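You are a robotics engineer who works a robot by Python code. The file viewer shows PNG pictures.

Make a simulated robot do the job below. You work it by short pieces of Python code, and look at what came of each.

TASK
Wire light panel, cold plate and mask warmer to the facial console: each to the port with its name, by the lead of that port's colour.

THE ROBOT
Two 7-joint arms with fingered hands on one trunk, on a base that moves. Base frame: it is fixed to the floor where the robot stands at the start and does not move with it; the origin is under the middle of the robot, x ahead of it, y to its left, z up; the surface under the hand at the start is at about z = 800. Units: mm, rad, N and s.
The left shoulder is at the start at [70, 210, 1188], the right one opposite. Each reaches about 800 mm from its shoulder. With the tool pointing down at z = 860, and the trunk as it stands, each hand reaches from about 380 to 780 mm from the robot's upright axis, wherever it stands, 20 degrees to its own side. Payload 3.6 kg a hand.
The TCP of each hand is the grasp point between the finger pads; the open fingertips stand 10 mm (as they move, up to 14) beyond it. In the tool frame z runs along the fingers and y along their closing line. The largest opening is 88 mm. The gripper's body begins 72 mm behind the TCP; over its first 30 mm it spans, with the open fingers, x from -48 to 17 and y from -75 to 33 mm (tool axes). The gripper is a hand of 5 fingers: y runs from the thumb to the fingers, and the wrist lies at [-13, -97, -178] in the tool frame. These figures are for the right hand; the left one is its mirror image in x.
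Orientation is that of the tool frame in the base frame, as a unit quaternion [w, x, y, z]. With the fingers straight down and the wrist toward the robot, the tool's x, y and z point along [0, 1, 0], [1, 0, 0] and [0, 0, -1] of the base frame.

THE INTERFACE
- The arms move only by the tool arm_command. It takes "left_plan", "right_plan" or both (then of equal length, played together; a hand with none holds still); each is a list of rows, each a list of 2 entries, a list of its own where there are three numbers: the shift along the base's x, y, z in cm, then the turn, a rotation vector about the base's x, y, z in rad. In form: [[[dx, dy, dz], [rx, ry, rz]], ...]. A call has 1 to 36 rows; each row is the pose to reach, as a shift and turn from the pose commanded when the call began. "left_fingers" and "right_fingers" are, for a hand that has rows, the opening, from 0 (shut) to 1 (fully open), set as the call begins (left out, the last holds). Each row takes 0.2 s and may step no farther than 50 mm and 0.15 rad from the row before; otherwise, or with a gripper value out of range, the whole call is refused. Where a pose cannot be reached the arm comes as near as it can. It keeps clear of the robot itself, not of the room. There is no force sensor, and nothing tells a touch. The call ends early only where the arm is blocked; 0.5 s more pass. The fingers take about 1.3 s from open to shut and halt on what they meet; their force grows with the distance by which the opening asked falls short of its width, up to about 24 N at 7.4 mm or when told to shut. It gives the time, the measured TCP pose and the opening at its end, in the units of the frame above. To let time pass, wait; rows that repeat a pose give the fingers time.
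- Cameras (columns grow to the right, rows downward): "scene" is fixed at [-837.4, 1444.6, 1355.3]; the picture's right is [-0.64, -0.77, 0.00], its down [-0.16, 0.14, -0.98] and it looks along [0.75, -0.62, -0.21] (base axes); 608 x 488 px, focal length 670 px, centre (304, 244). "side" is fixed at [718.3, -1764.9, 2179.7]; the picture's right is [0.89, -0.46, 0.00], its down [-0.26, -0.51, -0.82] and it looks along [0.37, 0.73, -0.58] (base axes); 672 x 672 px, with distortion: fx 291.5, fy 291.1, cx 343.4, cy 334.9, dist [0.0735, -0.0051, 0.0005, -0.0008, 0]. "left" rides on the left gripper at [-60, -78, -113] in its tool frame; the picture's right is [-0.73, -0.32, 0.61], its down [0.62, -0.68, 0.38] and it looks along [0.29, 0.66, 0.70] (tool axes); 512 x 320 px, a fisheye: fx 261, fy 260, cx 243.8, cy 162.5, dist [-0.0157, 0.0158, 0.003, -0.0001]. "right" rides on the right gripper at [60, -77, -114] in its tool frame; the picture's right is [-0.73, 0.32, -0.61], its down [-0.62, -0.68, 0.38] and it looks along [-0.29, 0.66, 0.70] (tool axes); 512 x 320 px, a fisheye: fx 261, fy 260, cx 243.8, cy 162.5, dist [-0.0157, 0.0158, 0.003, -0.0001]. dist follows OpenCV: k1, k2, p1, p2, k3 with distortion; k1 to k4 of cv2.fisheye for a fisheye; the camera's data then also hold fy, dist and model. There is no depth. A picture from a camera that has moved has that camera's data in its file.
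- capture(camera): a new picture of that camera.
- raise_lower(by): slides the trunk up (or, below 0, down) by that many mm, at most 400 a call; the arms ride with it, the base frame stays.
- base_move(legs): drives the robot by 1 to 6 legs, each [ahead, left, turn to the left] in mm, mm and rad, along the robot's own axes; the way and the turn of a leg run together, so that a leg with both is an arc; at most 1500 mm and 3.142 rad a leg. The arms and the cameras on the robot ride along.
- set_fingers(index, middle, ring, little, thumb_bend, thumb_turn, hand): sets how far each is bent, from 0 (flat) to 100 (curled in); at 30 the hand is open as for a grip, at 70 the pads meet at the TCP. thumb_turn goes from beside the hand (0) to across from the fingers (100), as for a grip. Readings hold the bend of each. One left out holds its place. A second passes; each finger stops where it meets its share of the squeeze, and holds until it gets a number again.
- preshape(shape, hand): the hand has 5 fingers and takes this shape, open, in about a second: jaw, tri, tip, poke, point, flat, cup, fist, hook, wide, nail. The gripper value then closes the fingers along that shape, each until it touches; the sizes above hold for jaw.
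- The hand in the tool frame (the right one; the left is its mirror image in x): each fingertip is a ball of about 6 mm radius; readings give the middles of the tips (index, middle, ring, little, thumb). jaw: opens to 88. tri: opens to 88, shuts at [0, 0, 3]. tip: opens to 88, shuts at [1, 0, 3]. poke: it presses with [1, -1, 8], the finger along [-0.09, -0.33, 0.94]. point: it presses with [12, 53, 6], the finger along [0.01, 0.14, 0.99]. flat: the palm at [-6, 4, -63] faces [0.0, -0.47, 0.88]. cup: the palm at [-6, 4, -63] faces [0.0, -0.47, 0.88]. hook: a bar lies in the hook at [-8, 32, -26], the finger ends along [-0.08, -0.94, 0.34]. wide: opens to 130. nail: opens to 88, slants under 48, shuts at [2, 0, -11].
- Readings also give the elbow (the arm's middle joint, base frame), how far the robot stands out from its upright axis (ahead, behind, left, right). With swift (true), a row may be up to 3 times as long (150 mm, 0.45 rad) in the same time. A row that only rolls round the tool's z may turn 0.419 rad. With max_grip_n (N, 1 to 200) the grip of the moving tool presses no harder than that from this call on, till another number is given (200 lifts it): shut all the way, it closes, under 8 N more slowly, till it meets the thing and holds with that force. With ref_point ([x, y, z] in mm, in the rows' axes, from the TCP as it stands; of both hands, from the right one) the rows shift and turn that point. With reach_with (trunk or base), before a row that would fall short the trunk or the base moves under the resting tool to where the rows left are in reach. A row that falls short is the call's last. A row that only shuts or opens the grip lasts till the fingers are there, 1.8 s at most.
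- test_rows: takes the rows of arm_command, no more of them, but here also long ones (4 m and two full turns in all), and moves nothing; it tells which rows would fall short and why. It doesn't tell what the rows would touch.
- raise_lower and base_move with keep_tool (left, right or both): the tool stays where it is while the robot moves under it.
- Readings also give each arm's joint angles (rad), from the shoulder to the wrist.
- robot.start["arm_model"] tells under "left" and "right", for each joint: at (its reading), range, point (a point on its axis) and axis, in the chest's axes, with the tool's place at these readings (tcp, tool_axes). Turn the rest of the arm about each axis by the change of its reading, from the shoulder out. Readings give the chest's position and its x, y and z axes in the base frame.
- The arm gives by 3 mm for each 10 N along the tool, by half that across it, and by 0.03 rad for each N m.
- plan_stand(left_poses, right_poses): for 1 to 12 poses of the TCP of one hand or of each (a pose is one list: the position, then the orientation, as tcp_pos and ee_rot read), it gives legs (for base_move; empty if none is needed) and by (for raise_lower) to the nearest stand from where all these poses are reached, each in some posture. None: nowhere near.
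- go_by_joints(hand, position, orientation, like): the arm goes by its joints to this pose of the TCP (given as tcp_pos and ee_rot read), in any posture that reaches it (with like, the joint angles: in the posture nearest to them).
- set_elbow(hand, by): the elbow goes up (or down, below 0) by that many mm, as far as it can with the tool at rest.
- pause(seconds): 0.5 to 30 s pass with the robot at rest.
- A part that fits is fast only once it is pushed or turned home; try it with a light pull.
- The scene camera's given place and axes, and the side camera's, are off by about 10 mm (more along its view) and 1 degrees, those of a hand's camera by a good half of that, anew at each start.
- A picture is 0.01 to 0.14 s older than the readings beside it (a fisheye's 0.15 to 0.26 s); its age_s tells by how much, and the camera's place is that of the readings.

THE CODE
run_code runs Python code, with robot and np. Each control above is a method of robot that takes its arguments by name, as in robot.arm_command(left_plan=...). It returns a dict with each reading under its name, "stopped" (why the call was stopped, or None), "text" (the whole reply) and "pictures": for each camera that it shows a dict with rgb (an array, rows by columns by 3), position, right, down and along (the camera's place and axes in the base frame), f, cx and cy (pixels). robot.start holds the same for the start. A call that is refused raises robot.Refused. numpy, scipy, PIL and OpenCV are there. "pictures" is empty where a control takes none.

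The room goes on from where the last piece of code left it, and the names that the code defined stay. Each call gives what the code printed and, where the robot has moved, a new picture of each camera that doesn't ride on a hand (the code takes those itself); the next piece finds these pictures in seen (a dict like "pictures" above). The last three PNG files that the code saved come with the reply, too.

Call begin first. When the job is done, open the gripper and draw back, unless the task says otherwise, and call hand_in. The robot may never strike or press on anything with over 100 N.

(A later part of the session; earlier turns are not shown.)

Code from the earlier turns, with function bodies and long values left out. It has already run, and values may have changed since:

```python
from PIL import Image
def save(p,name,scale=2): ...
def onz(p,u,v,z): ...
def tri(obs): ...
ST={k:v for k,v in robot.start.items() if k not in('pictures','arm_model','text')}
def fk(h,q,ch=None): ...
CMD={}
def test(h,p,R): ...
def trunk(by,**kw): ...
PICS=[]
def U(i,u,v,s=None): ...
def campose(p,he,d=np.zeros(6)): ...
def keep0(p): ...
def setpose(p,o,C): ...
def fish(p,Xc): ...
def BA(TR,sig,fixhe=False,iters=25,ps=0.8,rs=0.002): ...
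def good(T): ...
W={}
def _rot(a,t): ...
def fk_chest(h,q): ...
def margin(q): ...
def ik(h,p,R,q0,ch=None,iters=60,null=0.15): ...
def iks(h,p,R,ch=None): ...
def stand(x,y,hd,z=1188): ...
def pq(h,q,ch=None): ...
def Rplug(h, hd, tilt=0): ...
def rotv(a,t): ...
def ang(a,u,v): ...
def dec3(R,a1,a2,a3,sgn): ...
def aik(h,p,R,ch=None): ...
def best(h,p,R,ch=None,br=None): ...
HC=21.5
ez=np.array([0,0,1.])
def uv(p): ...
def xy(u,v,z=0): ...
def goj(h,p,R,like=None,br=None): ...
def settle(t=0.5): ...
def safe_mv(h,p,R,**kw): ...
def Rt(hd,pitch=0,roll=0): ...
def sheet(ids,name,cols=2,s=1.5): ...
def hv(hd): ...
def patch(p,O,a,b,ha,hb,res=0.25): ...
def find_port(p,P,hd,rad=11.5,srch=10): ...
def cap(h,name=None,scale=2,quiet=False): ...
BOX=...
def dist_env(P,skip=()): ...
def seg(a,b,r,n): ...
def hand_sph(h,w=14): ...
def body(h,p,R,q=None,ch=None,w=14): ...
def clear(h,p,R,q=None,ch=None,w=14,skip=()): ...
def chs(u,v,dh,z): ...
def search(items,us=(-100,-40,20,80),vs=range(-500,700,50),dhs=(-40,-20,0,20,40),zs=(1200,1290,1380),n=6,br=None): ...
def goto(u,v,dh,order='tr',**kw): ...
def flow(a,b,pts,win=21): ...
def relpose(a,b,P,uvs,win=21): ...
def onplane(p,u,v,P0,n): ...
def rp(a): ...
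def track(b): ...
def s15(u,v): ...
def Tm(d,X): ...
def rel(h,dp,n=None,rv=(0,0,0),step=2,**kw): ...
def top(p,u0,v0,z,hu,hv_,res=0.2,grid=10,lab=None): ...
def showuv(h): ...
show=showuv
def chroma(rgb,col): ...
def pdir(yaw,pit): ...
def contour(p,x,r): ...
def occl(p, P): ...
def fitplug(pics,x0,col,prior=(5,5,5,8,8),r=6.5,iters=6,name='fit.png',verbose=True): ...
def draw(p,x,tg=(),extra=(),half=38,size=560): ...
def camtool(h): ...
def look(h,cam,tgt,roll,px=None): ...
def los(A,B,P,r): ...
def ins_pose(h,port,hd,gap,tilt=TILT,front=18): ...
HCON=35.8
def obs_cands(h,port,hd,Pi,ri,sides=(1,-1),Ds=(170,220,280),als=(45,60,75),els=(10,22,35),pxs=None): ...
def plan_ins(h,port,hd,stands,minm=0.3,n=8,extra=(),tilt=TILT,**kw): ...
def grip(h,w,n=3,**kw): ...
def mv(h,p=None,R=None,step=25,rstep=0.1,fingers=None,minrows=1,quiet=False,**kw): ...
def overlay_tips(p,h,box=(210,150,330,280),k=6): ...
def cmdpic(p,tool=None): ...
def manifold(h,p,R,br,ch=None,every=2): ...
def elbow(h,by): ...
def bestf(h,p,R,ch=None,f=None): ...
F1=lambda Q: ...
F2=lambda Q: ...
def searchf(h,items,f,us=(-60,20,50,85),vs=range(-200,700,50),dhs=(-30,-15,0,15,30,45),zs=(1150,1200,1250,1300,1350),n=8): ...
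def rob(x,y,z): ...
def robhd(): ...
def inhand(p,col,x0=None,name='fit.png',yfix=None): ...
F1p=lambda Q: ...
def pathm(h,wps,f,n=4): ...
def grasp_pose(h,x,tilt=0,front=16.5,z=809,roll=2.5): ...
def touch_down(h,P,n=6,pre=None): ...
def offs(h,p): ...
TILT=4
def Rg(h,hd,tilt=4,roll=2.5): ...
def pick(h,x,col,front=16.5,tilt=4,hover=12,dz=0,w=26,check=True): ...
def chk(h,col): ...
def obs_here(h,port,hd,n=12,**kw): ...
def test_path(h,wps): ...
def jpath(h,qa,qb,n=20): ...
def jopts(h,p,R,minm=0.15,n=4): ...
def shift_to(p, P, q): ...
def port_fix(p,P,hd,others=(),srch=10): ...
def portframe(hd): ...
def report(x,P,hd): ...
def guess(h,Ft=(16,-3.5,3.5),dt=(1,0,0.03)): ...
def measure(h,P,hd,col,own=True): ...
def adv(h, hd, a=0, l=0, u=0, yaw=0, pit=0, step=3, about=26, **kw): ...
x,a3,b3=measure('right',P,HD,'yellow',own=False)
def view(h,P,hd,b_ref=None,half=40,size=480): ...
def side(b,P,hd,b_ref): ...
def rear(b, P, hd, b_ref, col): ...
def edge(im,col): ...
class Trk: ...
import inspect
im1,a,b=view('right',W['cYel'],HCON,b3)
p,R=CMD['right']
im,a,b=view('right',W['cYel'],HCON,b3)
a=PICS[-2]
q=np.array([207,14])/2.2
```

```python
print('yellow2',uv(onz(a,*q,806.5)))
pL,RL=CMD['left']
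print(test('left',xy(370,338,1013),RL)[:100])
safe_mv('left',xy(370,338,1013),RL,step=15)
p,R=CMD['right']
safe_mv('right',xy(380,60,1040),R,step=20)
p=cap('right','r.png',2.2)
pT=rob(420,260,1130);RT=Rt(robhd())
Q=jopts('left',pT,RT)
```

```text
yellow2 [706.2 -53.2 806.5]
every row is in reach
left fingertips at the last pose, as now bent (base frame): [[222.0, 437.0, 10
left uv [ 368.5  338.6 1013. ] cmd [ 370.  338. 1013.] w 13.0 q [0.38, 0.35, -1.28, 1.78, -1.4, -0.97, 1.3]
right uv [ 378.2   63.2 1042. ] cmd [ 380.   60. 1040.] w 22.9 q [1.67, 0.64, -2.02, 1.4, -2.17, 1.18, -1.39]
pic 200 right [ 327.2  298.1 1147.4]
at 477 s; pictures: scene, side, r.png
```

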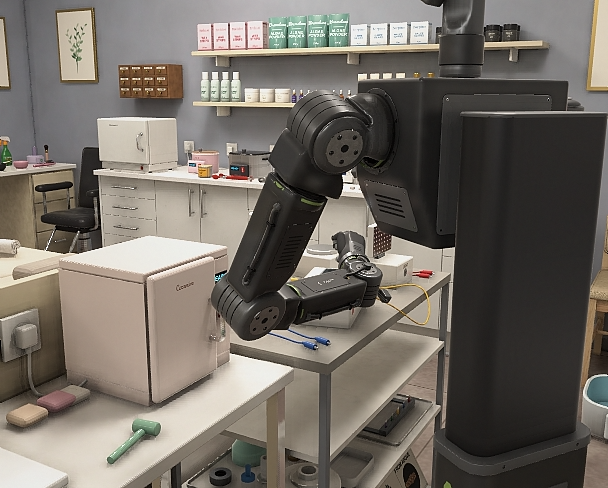

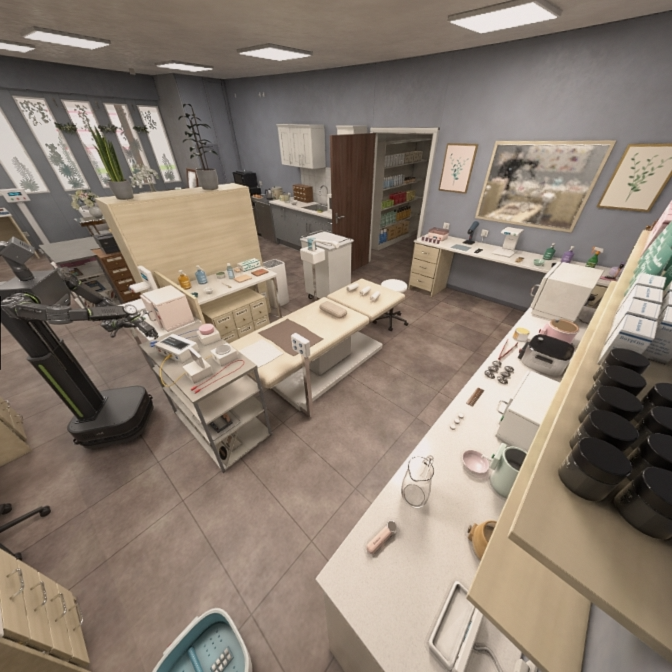

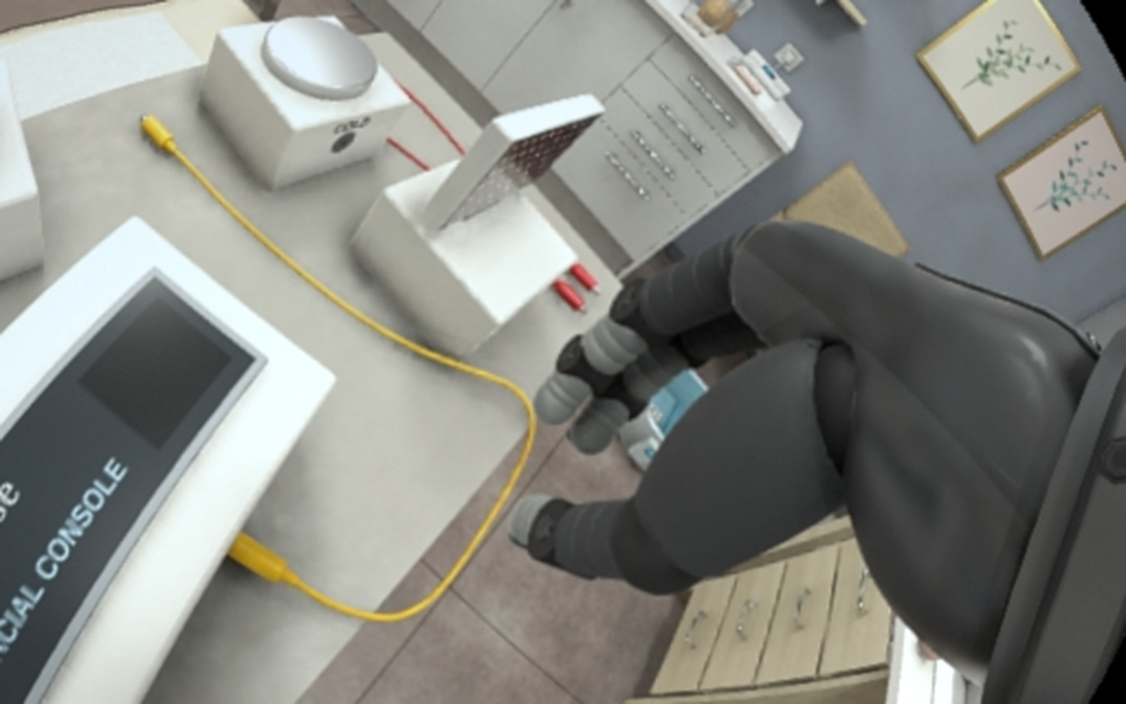

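```python
p=PICS[200]
F=onz(p,146/2.2,120/2.2,806.5);B=onz(p,168/2.2,143/2.2,806.5);d=F-B;print(uv(F),uv(B),np.degrees(np.arctan2(d[1],d[0])))
xY=fitplug([p],list(F)+[30,0],'yellow',prior=(8,8,.01,10,.01))
for px in [(200,178),(260,236),(330,295),(420,349),(510,387),(533,425)]:print(uv(onz(p,px[0]/2.2,px[1]/2.2,802)))
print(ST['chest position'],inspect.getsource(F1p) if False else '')
gp=xY[:3]-hv(xY[3])*16;gp[2]=812
items=[(gp,Rg('right',xY[3])),(gp+ez*60,Rg('right',xY[3]))]
r=searchf('right',items,F1p,us=(0,20,45,70),vs=range(200,600,50),dhs=(-15,0,8,16,24,32),zs=(1150,1200,1250,1300),n=12)
for z in (1000,1050,1100):
  for x in (380,420,480):
    print(x,z,best('left',rob(x,260,z),Rt(robhd())))
```

```text
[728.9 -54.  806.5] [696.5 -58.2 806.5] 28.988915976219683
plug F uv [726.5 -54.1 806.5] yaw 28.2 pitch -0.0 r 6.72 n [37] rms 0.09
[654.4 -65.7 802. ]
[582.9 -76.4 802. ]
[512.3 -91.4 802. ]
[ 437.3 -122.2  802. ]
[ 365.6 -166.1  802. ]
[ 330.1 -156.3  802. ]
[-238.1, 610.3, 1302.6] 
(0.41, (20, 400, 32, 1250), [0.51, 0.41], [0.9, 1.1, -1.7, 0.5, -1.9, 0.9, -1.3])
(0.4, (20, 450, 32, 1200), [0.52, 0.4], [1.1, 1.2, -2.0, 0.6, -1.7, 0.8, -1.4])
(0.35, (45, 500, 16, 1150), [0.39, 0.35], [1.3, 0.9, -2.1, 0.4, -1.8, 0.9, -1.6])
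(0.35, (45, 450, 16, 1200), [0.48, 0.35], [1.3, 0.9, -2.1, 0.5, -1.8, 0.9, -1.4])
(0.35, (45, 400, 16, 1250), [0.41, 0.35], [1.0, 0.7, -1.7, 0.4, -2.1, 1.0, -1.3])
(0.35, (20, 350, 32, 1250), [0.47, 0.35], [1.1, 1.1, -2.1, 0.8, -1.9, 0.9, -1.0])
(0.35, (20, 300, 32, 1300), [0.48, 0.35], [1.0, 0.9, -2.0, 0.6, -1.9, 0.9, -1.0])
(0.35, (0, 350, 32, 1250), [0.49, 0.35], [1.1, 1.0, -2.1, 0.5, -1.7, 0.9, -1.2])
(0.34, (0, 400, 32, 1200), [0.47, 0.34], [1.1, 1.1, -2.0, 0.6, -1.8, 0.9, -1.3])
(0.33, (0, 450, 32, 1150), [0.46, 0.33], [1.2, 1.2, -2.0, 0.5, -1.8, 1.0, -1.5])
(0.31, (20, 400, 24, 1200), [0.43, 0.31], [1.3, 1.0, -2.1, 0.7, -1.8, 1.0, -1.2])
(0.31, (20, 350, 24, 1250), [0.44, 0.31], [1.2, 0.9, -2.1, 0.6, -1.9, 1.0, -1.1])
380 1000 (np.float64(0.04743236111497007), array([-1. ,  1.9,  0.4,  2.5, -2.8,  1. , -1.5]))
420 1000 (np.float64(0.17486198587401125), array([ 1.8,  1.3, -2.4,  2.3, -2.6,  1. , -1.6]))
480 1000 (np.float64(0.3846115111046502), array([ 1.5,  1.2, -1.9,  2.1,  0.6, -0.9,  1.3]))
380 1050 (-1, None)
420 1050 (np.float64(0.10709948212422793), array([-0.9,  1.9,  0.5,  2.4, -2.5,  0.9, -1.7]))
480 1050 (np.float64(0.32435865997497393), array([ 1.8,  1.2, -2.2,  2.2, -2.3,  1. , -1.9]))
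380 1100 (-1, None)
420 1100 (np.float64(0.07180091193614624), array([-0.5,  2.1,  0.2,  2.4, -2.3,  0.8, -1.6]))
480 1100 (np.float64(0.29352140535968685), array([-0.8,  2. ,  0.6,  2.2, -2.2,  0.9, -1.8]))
at 477 s; pictures: fit.png
```

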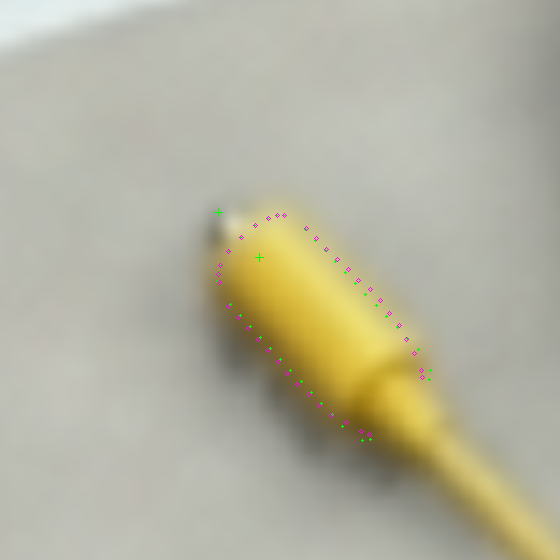

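```python
import time
W['lPort']=xy(408,-197,840);HL=20.3
t0=time.time()
stands=[(u,v,dh,z) for u in (-60,0,20) for v in (200,300,400,500) for dh in (-45,-30,-15,0,15) for z in (1220,1300)]
res=plan_ins('right',W['lPort'],HL,stands,minm=0.3,n=14,Ds=(170,220),als=(50,65,78),els=(10,22))
print(time.time()-t0)
```

```text
rejected [4, 0, 399, 261]
60 candidates
0.20 (0, 400, -45, 1220) 0.36 0.32 (1, 220, 65, 10, 180, (420, 170)) [1.4, 0.1, -2.1, 0.8, -2.0, 1.0, -1.3] [0.8, -0.1, -1.6, 0.9, -0.2, -0.5, -1.8]
0.20 (20, 400, -45, 1220) 0.36 0.33 (1, 220, 65, 10, 160, (420, 170)) [1.4, 0.2, -2.1, 0.9, -2.1, 1.0, -1.2] [0.8, -0.1, -1.6, 1.0, -0.3, -0.5, -1.4]
4.219632148742676
at 477 s; pictures: none, as the robot has not moved
```

```python
t0=time.time()
stands=[(u,v,dh,z) for u in (-60,-20,20) for v in (300,350,400,450) for dh in (-70,-60,-50,-40) for z in (1200,1260,1320)]
res=plan_ins('right',W['lPort'],HL,stands,minm=0.25,n=14,Ds=(170,220,260),als=(45,55,65,75),els=(10,18,26))
print(time.time()-t0)
for r in res[:5]:print(uv(r[5]),uv(r[5]+r[6]@camtool('left')[0]))
```

```text
rejected [17, 0, 927, 675]
378 candidates
0.23 (20, 450, -40, 1200) 0.4 0.3 (1, 260, 55, 10, 0, (340, 80)) [1.5, 0.4, -2.1, 0.9, -2.0, 1.0, -1.3] [0.9, -0.1, -1.5, 1.1, -0.5, -1.1, 1.5]
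0.22 (20, 400, -40, 1260) 0.37 0.28 (1, 220, 55, 10, 0, (340, 80)) [1.4, 0.3, -2.1, 0.9, 1.0, -1.0, 2.0] [0.8, -0.1, -1.5, 0.8, 2.5, 1.0, -1.5]
0.21 (20, 400, -50, 1200) 0.35 0.26 (1, 220, 55, 10, 180, (420, 170)) [1.4, 0.1, -2.1, 0.8, -2.0, 1.0, -1.3] [0.8, -0.1, -1.5, 0.9, -0.3, -0.8, -1.7]
0.20 (20, 350, -40, 1320) 0.35 0.35 (1, 220, 55, 10, 0, (340, 80)) [1.2, 0.2, -2.1, 0.9, 0.9, -1.0, 2.2] [0.7, -0.1, -1.6, 0.8, -0.8, -1.0, 1.8]
0.19 (20, 350, -50, 1260) 0.34 0.33 (1, 220, 55, 10, 180, (420, 170)) [1.3, 0.0, -2.1, 0.8, -2.1, 1.0, -1.1] [0.7, -0.1, -1.5, 1.0, -0.5, -0.8, -1.6]
0.18 (-20, 400, -40, 1200) 0.33 0.41 (1, 220, 55, 10, 0, (340, 80)) [1.5, 0.2, -2.1, 0.9, -2.0, 1.0, -1.3] [0.9, 0.0, -1.4, 1.1, -0.5, -1.0, 1.5]
0.18 (20, 400, -40, 1200) 0.33 0.36 (1, 220, 55, 10, 0, (340, 80)) [1.5, 0.4, -2.2, 1.1, -2.1, 1.1, -1.1] [0.8, -0.0, -1.3, 1.1, 2.5, 1.0, -1.8]
0.17 (-20, 350, -40, 1260) 0.32 0.26 (1, 220, 55, 10, 140, (420, 170)) [1.3, 0.2, -2.1, 0.9, -2.1, 1.0, -1.1] [0.8, -0.1, -1.6, 0.9, 2.4, 0.5, 2.4]
0.16 (-60, 350, -40, 1200) 0.31 0.33 (1, 220, 55, 10, 180, (420, 170)) [1.5, 0.1, -2.2, 0.8, -1.9, 1.1, -1.2] [0.8, -0.1, -1.6, 1.0, -0.2, -0.7, -1.8]
0.16 (20, 350, -40, 1260) 0.31 0.44 (1, 220, 55, 10, 0, (340, 80)) [1.4, 0.3, -2.2, 1.1, -2.2, 1.1, -0.9] [0.6, 0.0, -1.2, 1.2, 2.3, 0.9, -1.7]
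0.16 (-20, 300, -40, 1320) 0.31 0.26 (1, 220, 55, 10, 160, (420, 170)) [1.2, 0.1, -2.1, 0.8, -2.2, 1.0, -1.0] [0.6, -0.1, -1.5, 0.8, -0.9, -0.5, -0.9]
0.15 (-60, 300, -40, 1260) 0.3 0.41 (1, 220, 55, 10, 180, (420, 170)) [1.3, -0.0, -2.2, 0.7, 1.1, -1.1, 2.1] [0.7, 0.0, -1.6, 1.0, -0.4, -0.6, -1.6]
0.15 (20, 300, -50, 1320) 0.3 0.37 (1, 220, 55, 10, 180, (420, 170)) [1.2, -0.0, -2.1, 0.7, 0.8, -1.0, 2.1] [0.5, -0.0, -1.5, 0.9, -0.7, -0.7, -1.4]
0.14 (20, 300, -40, 1320) 0.29 0.28 (1, 220, 55, 10, 140, (420, 170)) [1.3, 0.2, -2.2, 1.1, -2.3, 1.1, -0.8] [0.6, -0.1, -1.5, 0.9, -1.0, -0.5, -0.6]
9.453035831451416
[401.8 -38.2 855.8] [265.6  15.8 885.1]
[423.7 -71.  848.8] [287.5 -17.  878.2]
[ 281.6 -151.4  813.1] [287.5 -17.  878.2]
[423.7 -71.  848.8] [287.5 -17.  878.2]
[ 281.6 -151.4  813.1] [287.5 -17.  878.2]
at 477 s; pictures: none, as the robot has not moved
```

```python
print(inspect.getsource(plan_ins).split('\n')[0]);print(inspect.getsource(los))
def plan2(h,port,hd,stands,minm=0.3,minmo=0.2,n=8,extra=(),tilt=TILT,zmin=870,fam=None,**kw):
    o='left' if h=='right' else 'right';p,R=ins_pose(h,port,hd,14,tilt);Pi,ri=body(h,p,R)
    C=obs_cands(o,port,hd,Pi,ri,**kw)
    def low(c):
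        P,r=body(o,c[1],c[2]);return (P[:,2]-r).min()
    C=[c for c in C if low(c)>zmin];print(len(C),'candidates');res=[]
    penf=lambda key:key[1]/1500+abs(key[2]-58)/300+key[3]/400
    C.sort(key=lambda c:penf(c[0]))
    for s in stands:
        ch=chs(*s);m,q=bestf(h,p,R,ch,fam)
        if m<minm:continue
        m=min([m,bestf(h,p+hv(hd)*20,R,ch,fam)[0],bestf(h,p-hv(hd)*50+ez*10,R,ch,fam)[0]]+[bestf(h,a,b,ch,fam)[0] for a,b in extra])
        if m<minm or clear(h,p,R,q,ch,skip=('console','warm','cold','light','pot','table','panel'))[0][0]<10:continue
        PA,rA=body(h,p,R,q,ch);bb=None
        for key,po,Ro in C:
            pen=penf(key)
            if bb is not None and min(m,0.6)+0.1*m-pen<bb[0]:break
            if np.linalg.norm(po-ch[0])>950:continue
            mo,qo=best(o,po,Ro,ch)
            if mo<minmo:continue
            sc=min(m,mo+0.1,0.6)+0.1*m-pen
            if bb is not None and sc<bb[0]:continue
            PB,rB=body(o,po,Ro,qo,ch)
            if (np.linalg.norm(PA[:,None]-PB[None],axis=2)-rA[:,None]-rB[None]).min()<35:continue
            if min((v-rB).min() for v in dist_env(PB).values())<20:continue
            bb=(sc,s,round(m,2),round(mo,2),key,po,Ro,q,qo)
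        if bb:res.append(bb)
    res.sort(key=lambda b:-b[0])
    for b in res[:n]:print('%.2f'%b[0],b[1],float(b[2]),float(b[3]),b[4],b[7].round(1).tolist(),b[8].round(1).tolist(),'tcp',uv(b[5]).round(),'cam',uv(b[5]+b[6]@camtool(o)[0]).round())
    return res
t0=time.time()
stands=[(u,v,dh,z) for u in (-40,20) for v in (300,350,400,450,500) for dh in (-50,-40,-30,-20,-10) for z in (1200,1260,1320)]
res=plan2('right',W['lPort'],HL,stands,minm=0.3,n=14,Ds=(260,330,400),als=(50,60,70),els=(12,20,28),fam=F1p)
print(time.time()-t0)
```

```text
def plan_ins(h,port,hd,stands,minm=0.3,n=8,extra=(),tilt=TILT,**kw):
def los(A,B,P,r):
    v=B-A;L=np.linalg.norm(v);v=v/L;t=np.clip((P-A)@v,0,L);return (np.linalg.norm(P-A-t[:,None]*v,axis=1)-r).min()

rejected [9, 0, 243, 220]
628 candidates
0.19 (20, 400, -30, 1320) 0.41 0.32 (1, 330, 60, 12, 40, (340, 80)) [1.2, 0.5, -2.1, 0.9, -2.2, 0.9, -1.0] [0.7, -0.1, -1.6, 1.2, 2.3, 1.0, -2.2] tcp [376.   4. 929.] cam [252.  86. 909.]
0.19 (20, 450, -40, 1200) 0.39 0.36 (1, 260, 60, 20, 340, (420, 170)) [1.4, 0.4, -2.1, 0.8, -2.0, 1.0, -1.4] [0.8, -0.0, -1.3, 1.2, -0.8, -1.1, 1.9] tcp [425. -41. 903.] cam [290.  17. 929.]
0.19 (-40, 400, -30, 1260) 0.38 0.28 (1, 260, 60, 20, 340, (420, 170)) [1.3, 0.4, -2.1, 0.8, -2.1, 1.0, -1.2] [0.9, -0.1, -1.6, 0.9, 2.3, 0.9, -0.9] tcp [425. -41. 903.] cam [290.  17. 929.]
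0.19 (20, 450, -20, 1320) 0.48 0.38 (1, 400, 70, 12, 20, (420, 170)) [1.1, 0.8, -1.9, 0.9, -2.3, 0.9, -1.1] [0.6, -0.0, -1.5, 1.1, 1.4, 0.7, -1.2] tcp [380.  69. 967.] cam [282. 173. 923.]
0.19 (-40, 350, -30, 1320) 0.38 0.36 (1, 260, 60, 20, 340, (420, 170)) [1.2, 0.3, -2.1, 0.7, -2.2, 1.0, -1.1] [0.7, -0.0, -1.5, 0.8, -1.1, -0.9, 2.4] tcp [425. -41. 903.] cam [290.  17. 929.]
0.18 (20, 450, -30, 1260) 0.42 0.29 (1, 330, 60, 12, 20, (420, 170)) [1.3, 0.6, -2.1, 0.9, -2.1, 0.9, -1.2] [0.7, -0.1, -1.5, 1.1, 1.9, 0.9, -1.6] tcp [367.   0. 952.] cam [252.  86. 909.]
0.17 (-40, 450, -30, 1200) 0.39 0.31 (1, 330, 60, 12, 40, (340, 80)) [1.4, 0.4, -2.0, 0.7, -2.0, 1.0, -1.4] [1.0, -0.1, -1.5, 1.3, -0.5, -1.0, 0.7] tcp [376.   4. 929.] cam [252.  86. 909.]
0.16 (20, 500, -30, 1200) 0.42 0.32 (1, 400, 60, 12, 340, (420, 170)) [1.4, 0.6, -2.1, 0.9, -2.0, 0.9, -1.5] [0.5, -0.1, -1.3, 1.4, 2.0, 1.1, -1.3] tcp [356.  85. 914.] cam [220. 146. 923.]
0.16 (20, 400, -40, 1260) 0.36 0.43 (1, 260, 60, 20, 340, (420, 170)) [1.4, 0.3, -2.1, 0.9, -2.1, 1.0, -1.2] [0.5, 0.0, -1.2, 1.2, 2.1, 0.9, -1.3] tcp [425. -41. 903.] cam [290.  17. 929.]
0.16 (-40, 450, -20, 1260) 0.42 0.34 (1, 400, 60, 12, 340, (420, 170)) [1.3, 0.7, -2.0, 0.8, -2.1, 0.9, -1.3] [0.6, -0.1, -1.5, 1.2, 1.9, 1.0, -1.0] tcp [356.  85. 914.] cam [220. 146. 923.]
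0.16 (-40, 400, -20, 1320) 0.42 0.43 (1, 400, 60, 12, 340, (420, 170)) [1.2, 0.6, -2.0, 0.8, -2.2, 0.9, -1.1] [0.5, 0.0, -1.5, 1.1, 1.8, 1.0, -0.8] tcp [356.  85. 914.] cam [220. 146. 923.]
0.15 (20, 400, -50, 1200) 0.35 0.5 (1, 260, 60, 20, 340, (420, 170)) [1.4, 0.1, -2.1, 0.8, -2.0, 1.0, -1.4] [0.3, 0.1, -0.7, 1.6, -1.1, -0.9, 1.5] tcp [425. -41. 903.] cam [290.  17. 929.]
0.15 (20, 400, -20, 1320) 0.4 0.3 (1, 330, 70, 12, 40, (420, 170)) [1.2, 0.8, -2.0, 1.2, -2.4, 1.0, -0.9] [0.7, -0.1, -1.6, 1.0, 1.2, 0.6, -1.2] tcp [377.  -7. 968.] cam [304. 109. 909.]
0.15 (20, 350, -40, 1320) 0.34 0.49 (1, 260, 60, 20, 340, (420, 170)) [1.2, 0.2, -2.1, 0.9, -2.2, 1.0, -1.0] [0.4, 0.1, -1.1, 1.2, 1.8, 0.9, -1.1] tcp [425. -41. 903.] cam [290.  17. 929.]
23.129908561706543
at 477 s; pictures: none, as the robot has not moved
```

```python
OBS_L=res[0]
pathm('right',[(400,-200,1040,35.8,20,400,-35,1300),(520,-100,1030,32,20,400,-25,1300),(600,-80,1020,30,20,400,-5,1300),(660,-60,1020,28,20,400,32,1300),(700,-55,900,28,20,400,32,1250),(710,-55,812,28,20,400,32,1250)],F1p)
pathm('right',[(710,-55,830,28,20,400,32,1250),(600,-75,830,28,20,400,32,1250),(500,-75,830,28,20,400,0,1280),(330,-90,845,22,20,400,-30,1320),(330,-197,845,20,20,400,-30,1320),(390,-197,845,20,20,400,-30,1320)],F1p)
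pL,RL=CMD['left']
for x,y,z in [(380,100,1050),(380,150,1080),(350,200,1050),(420,150,1100)]:
    print((x,y,z),test('left',rob(x,y,z),RL)[:60].replace('\n',' '),best('left',rob(x,y,z),RL),uv(rob(x,y,z)))
print(uv(ST['left_elbow']))
```

```text
(520, -100, 1030, 32, 20, 400, -25, 1300) [0.36, 0.35, 0.3, 0.28, 0.28]
(600, -80, 1020, 30, 20, 400, -5, 1300) [0.28, 0.27, 0.26, 0.25, 0.25]
(660, -60, 1020, 28, 20, 400, 32, 1300) [0.25, 0.19, 0.13, 0.09, -1.0]
(700, -55, 900, 28, 20, 400, 32, 1250) [-1.0, -1.0, -1.0, 0.16, 0.34]
(710, -55, 812, 28, 20, 400, 32, 1250) [0.34, 0.42, 0.45, 0.52, 0.5]
(600, -75, 830, 28, 20, 400, 32, 1250) [0.53, 0.5, 0.51, 0.38, -1.0]
(500, -75, 830, 28, 20, 400, 0, 1280) [-1.0, 0.41, 0.37, 0.34, 0.32]
(330, -90, 845, 22, 20, 400, -30, 1320) [0.32, 0.29, 0.27, 0.25, 0.24]
(330, -197, 845, 20, 20, 400, -30, 1320) [0.24, 0.29, 0.33, 0.38, 0.42]
(390, -197, 845, 20, 20, 400, -30, 1320) [0.42, 0.43, 0.43, 0.46, 0.49]
(380, 100, 1050) every row is in reach left fingertips at the last pose, as n (np.float64(0.20375090436647758), array([ 0.2,  0.9, -1.3,  2.3,  1.6,  1.1, -1.7])) [ 367.   521.6 1050. ]
(380, 150, 1080) every row is in reach left fingertips at the last pose, as n (np.float64(0.08701755938027889), array([ 2.8,  2.2,  2.5,  2.4,  1.5,  0.8, -1.6])) [ 395.7  562.5 1080. ]
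(350, 200, 1050) every row is in reach left fingertips at the last pose, as n (np.float64(0.16897678241752834), array([-0.8,  0.8, -0.2,  2.3,  1. ,  0.6, -1. ])) [ 399.9  620.7 1050. ]
(420, 150, 1100) every row is in reach left fingertips at the last pose, as n (np.float64(0.09874022279462702), array([ 1. ,  1.1, -2. ,  2.4,  1.9,  1.3, -1.6])) [ 428.4  539.5 1100. ]
[ 321.   784.8 1028.9]
at 477 s; pictures: scene, side
```

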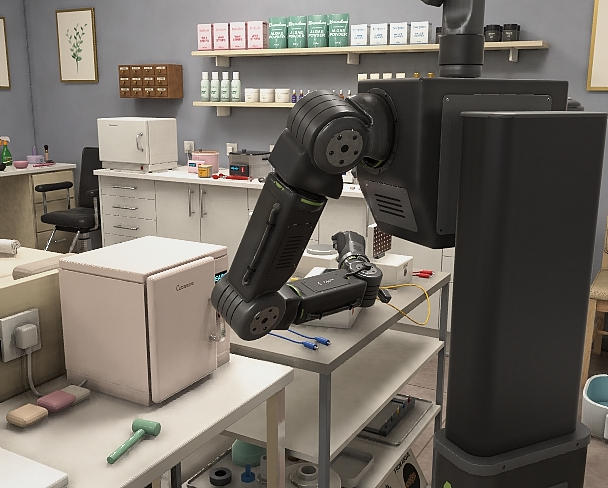

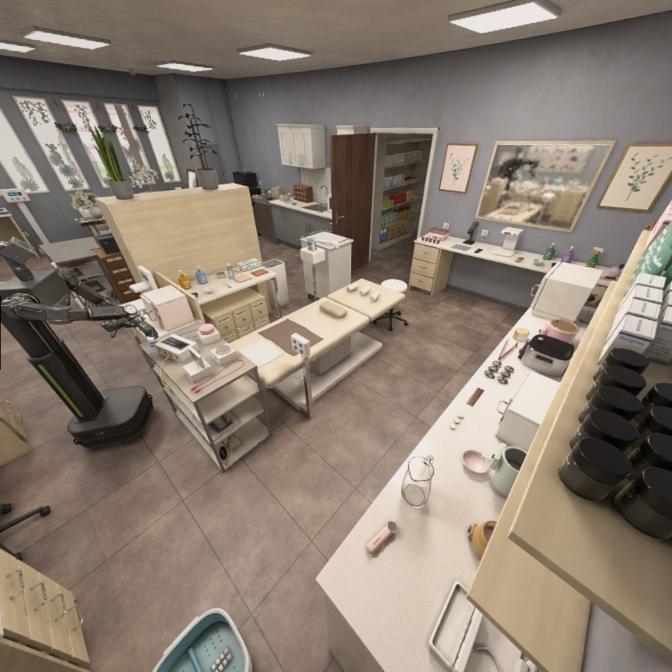

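```python
def stand():
    x,y,th=ST['robot x, y, heading'];u,v,_=uv([x,y,0]);return np.array([u,v,np.degrees(th)-HC,ST['chest position'][2]])
def ride(path,hands=('left','right'),n=10,qs=None):
    # clearance of the arms riding along a path of stands
    path=[stand()]+[np.array(s,float) for s in path]
    for a,b in zip(path[:-1],path[1:]):
        for h in hands:
            q=np.array(ST[h+'_joint angles']) if qs is None else qs[h];w=(1e9,)
            for t in np.linspace(0,1,n+1):
                ch=chs(*(a*(1-t)+b*t));p,R,_,_=fk(h,q,ch);c=clear(h,p,R,q,ch)[0]
                if c[0]<w[0]:w=c+(round(t,1),)
            print('  to',b.round().tolist(),h,w,'tcp',uv(p).round())
safe_mv('left',rob(390,60,1030),RL,step=20)
ride([(20,400,-35,1300)])
ride([(20,400,-35,1300),(20,400,32,1300),(20,400,32,1250)],hands=('left',))
```

```text
left uv [ 349.8  482.6 1030.8] cmd [ 352.1  483.1 1030. ] w 13.0 q [0.18, 0.76, -1.32, 2.2, -1.53, -1.08, 1.34]
  to [20.0, 400.0, -35.0, 1300.0] left (127.0, 'console', 12, np.float64(1.0)) tcp [ 366.  228. 1029.]
  to [20.0, 400.0, -35.0, 1300.0] right (93.0, 'panel', 0, np.float64(1.0)) tcp [ 395. -191. 1042.]
  to [20.0, 400.0, -35.0, 1300.0] left (127.0, 'console', 12, np.float64(1.0)) tcp [ 366.  228. 1029.]
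  to [20.0, 400.0, 32.0, 1300.0] left (120.0, 'cabinet', 8, np.float64(0.6)) tcp [ 313.  652. 1029.]
  to [20.0, 400.0, 32.0, 1250.0] left (167.0, 'handle', 0, np.float64(1.0)) tcp [313. 652. 979.]
at 479 s; pictures: scene, side
```

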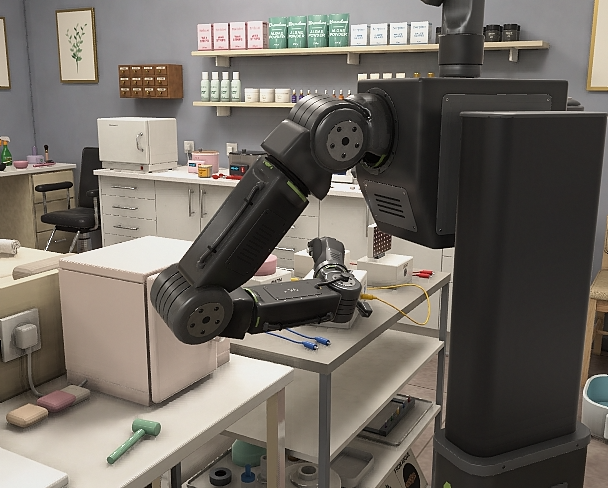

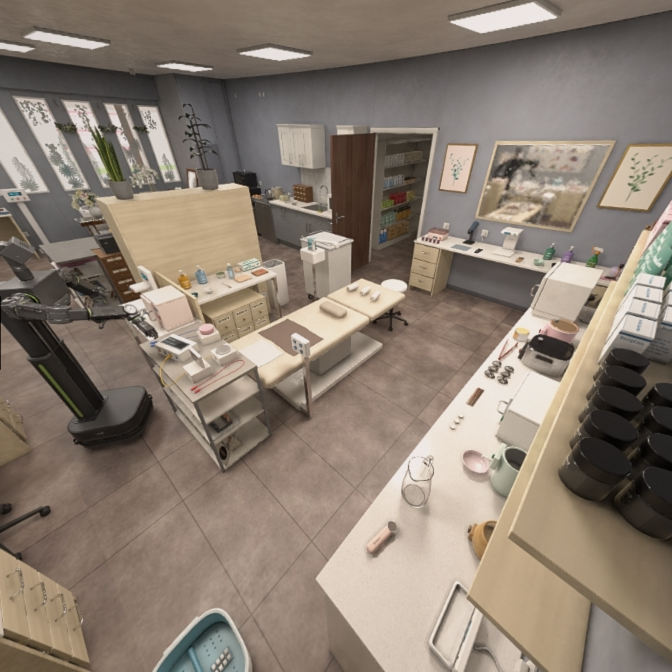

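```python
goto(20,400,-35)
settle()
ids=[]
for (u,v,z) in [(300,-215,1000),(280,-235,900)]:
    ok=safe_mv('right',xy(u,v,z),Rg('right',HL),step=20)
    settle();ids.append(cap('right')['id'])
sheet(ids,'s.png',cols=1,s=2.2)
```

```text
base None [-127.1, 379.0, -0.245]
 at uv [ 20.6 399.2] dh -35.53746598070517
right uv [ 301.4 -214.7  997.3] cmd [ 300. -215. 1000.] w 22.9 q [1.62, 0.84, -2.07, 1.61, -2.28, 1.26, -1.11]
pic 201 right [ 378.7    6.7 1105.1]
right uv [ 280.1 -235.5  898.6] cmd [ 280. -235.  900.] w 22.9 q [1.41, 0.79, -2.1, 1.4, -2.4, 1.06, -1.03]
pic 202 right [ 367.8  -22.1 1007.2]
at 486 s; pictures: scene, side, s.png
```

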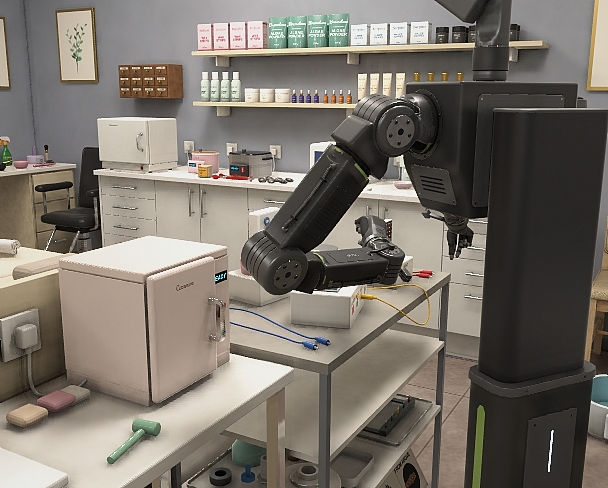

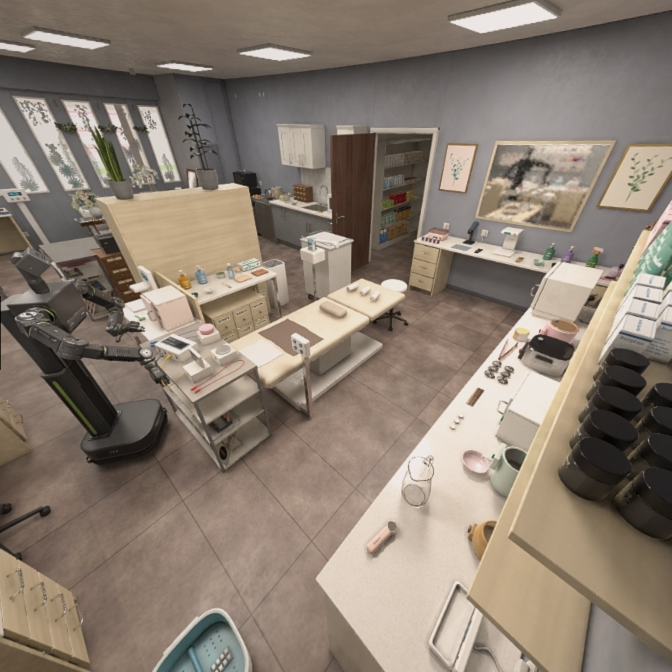

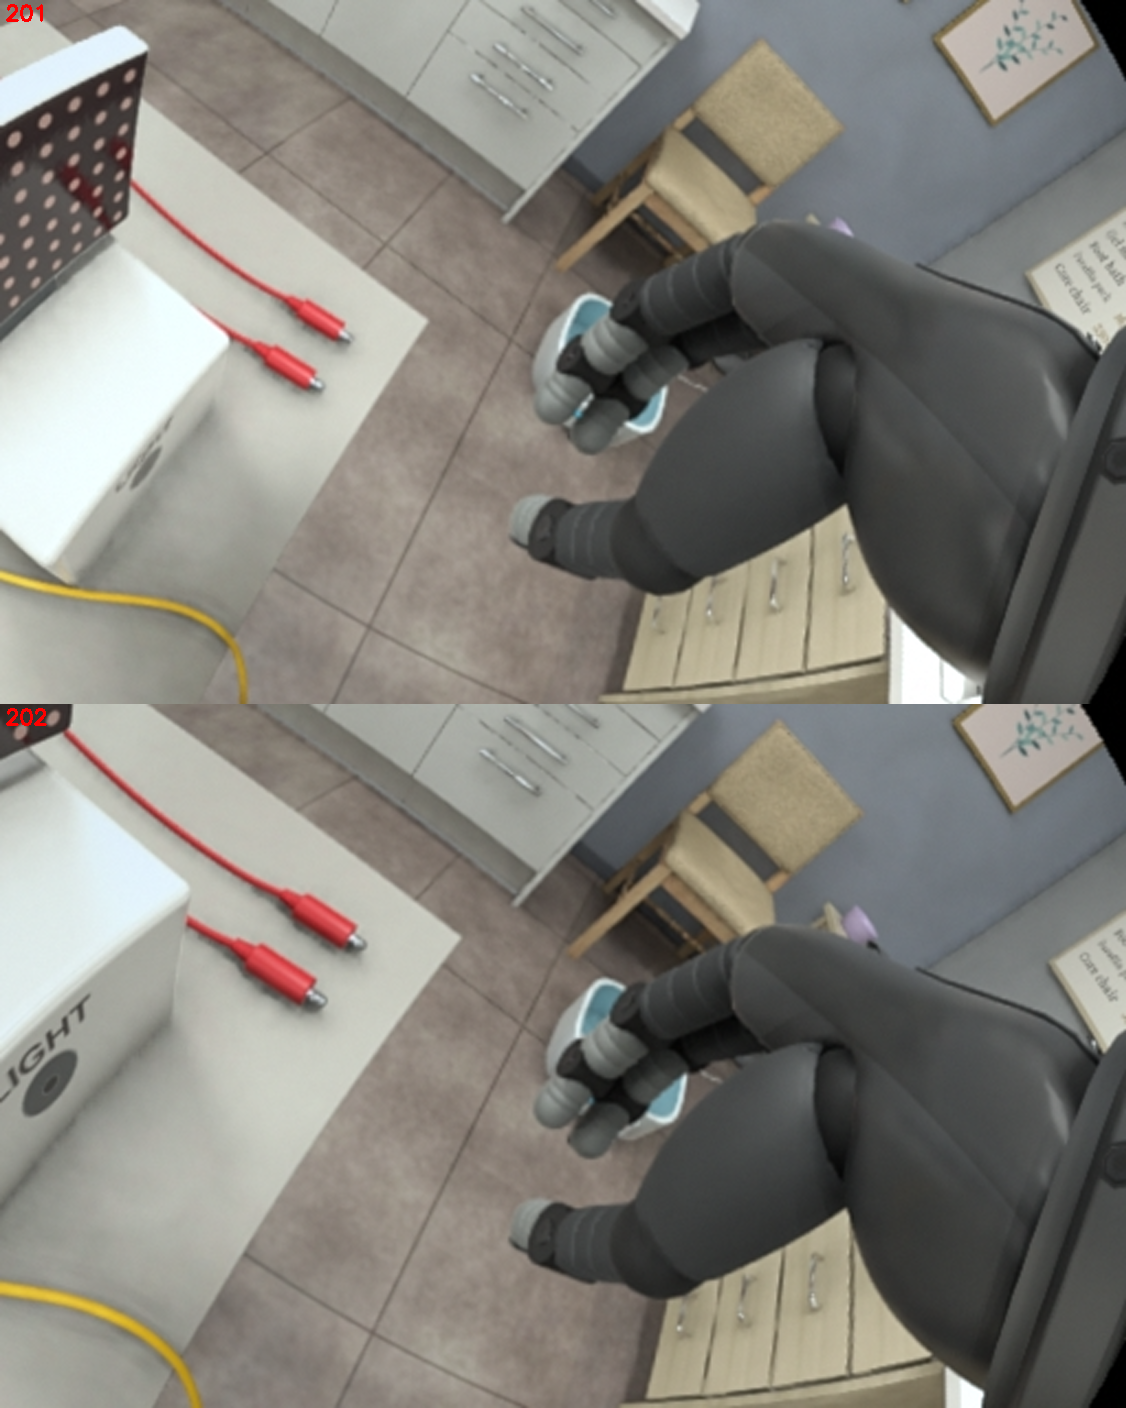

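```python
for (u,v,z) in [(305,-270,880),(300,-150,890)]:
    ok=safe_mv('right',xy(u,v,z),Rg('right',HL),step=20)
    settle();ids.append(cap('right')['id'])
ob=[];ims=[]
for i in ids:
    Q,q,c,im=find_port(PICS[i],W['lPort'],HL,srch=12);print(i,uv(Q),c,q);ims.append(im);ob.append((PICS[i],*q))
X,e=tri(ob);print(uv(X),e)
Image.fromarray(np.hstack(ims)).save('ports.png')
Image.fromarray(np.hstack([top(PICS[i],430,-197,872,60,90,res=0.35) for i in (201,204)])).save('t.png')
sheet(ids[2:],'s.png',cols=2,s=1.5)
```

```text
right uv [ 303.6 -270.2  880.2] cmd [ 305. -270.  880.] w 22.9 q [1.34, 0.67, -2.07, 1.11, -2.32, 0.94, -1.15]
pic 203 right [402.3 -41.1 986.8]
right uv [ 301.5 -149.8  891. ] cmd [ 300. -150.  890.] w 22.9 q [1.39, 0.69, -2.1, 1.58, -2.46, 1.25, -0.82]
pic 204 right [353.5  68.8 998.3]
201 [ 408.1 -192.8  840. ] 0.9210264086723328 [ 65.8 212.4]
202 [ 408.  -194.8  841. ] 0.968326210975647 [ 22.3 172.1]
203 [ 408.  -195.   837.5] 0.5490729808807373 [ 14.9 226.5]
204 [ 408.1 -194.3  838. ] 0.9460166096687317 [120.8 105.6]
[ 408.5 -194.5  837.8] [1.3 1.2 0.7 0.3]
at 490 s; pictures: scene, side, ports.png, t.png, s.png
```

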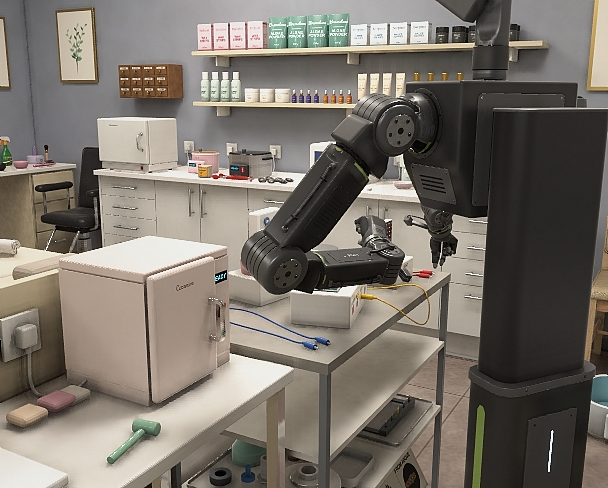

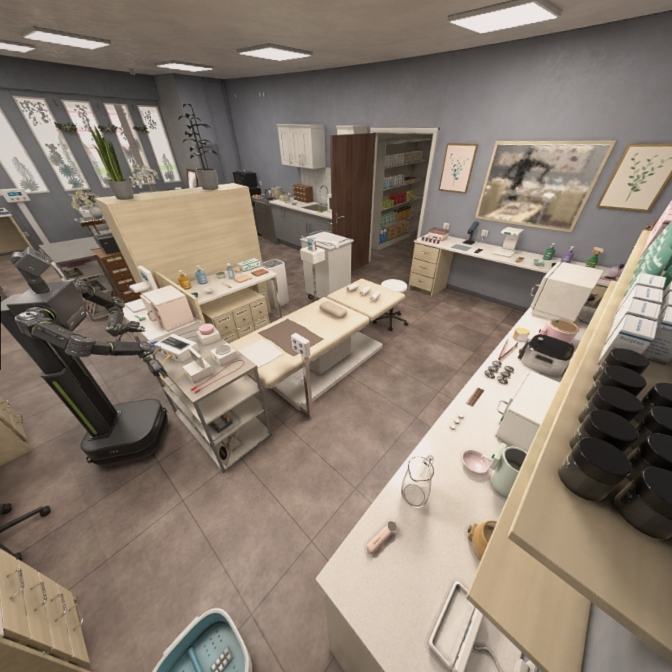

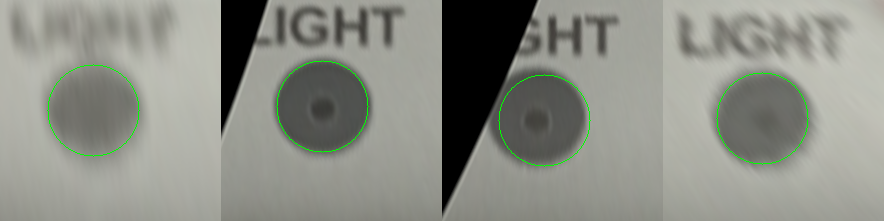

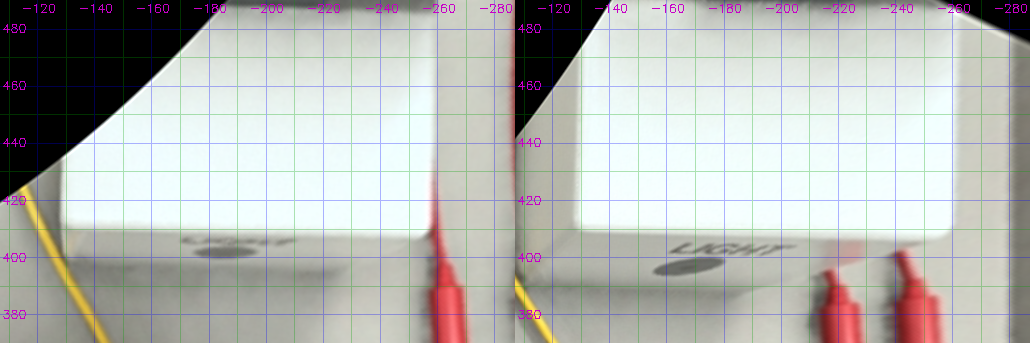

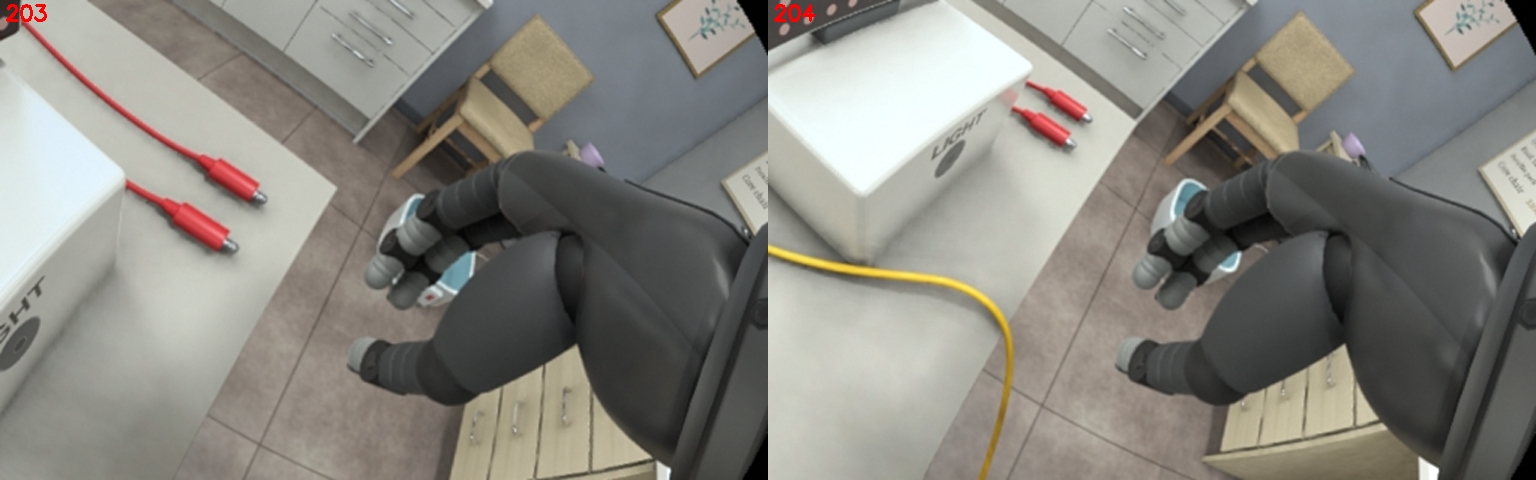

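```python
W['lPort']=xy(408.3,-194.3,839.7);HL=20.2
BOX['light']=[473.3,-195.7,65,65,872,-1.3];BOX['panel']=[494.5,-196.5,9.5,70,980,-1.3]
wp=[(380,-60,930,28,20,400,-35,1300),(520,-55,910,28,20,400,-35,1300),(520,-55,910,28,20,400,-10,1300),(630,-55,890,28,20,400,-10,1260),(630,-55,890,28,20,400,12,1260),(700,-55,860,28,20,400,12,1260),(700,-55,860,28,20,400,30,1250)]
pathm('right',wp,F1p)
for w in wp:print(clear('right',xy(*w[:3]),Rg('right',w[3]),w=26))
```

```text
(520, -55, 910, 28, 20, 400, -35, 1300) [0.21, 0.23, 0.28, 0.31, 0.32]
(520, -55, 910, 28, 20, 400, -10, 1300) [0.32, 0.32, 0.31, 0.25, 0.25]
(630, -55, 890, 28, 20, 400, -10, 1260) [0.25, 0.26, 0.31, 0.31, 0.35]
(630, -55, 890, 28, 20, 400, 12, 1260) [0.35, 0.32, 0.32, 0.29, 0.29]
(700, -55, 860, 28, 20, 400, 12, 1260) [0.29, 0.31, 0.37, 0.38, -1.0]
(700, -55, 860, 28, 20, 400, 30, 1250) [-1.0, 0.44, 0.42, 0.42, 0.44]
[(72.0, 'light', 0), (88.0, 'console', 12), (91.0, 'panel', 4)]
[(30.0, 'panel', 11), (50.0, 'console', 12), (60.0, 'light', 8)]
[(30.0, 'panel', 11), (50.0, 'console', 12), (60.0, 'light', 8)]
[(23.0, 'cold', 9), (62.0, 'console', 16), (75.0, 'pot', 35)]
[(23.0, 'cold', 9), (62.0, 'console', 16), (75.0, 'pot', 35)]
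[(14.0, 'cold', 4), (48.0, 'pot', 35), (49.0, 'table', 12)]
[(14.0, 'cold', 4), (48.0, 'pot', 35), (49.0, 'table', 12)]
at 490 s; pictures: none, as the robot has not moved
```

```python
def go_r(h,u,v,z,hd,step=20,**kw):
    if not safe_mv(h,xy(u,v,z),Rg(h,hd),step=step,**kw):raise RuntimeError('reach')
go_r('right',380,-55,930,28)
go_r('right',520,-50,915,28)
goto(20,400,-10,keep_tool='right');show('right')
trunk(1260-ST['chest position'][2],keep_tool='right')
go_r('right',625,-48,900,28)
settle();p=cap('right','r.png',2.2)
xY=fitplug([p],xY,'yellow',prior=(8,8,.01,10,.01))
```

```text
right uv [382.  -54.2 928.6] cmd [380. -55. 930.] w 22.9 q [1.53, 0.41, -2.17, 1.6, -2.29, 1.33, -0.78]
right uv [519.4 -49.6 914.6] cmd [520. -50. 915.] w 22.9 q [1.34, -0.05, -2.06, 0.69, -2.11, 1.16, -1.2]
base None [-128.1, 376.2, 0.199]
 at uv [ 18.7 397. ] dh -10.098139876896617
right uv [517.7 -51.3 916.7] cmd None w 22.9 q [1.49, 0.71, -2.16, 1.41, -2.22, 1.27, -0.8]
trunk None [-126.1, 377.5, 1261.0]
right uv [624.6 -48.7 898.8] cmd [625. -48. 900.] w 22.9 q [1.4, 0.36, -2.04, 0.7, -2.02, 1.18, -1.19]
pic 205 right [ 607.4  284.3 1006.1]
plug F uv [724.6 -51.  806.5] yaw 28.2 pitch -0.0 r 6.78 n [34] rms 0.08
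at 503 s; pictures: scene, side, r.png, fit.png
```

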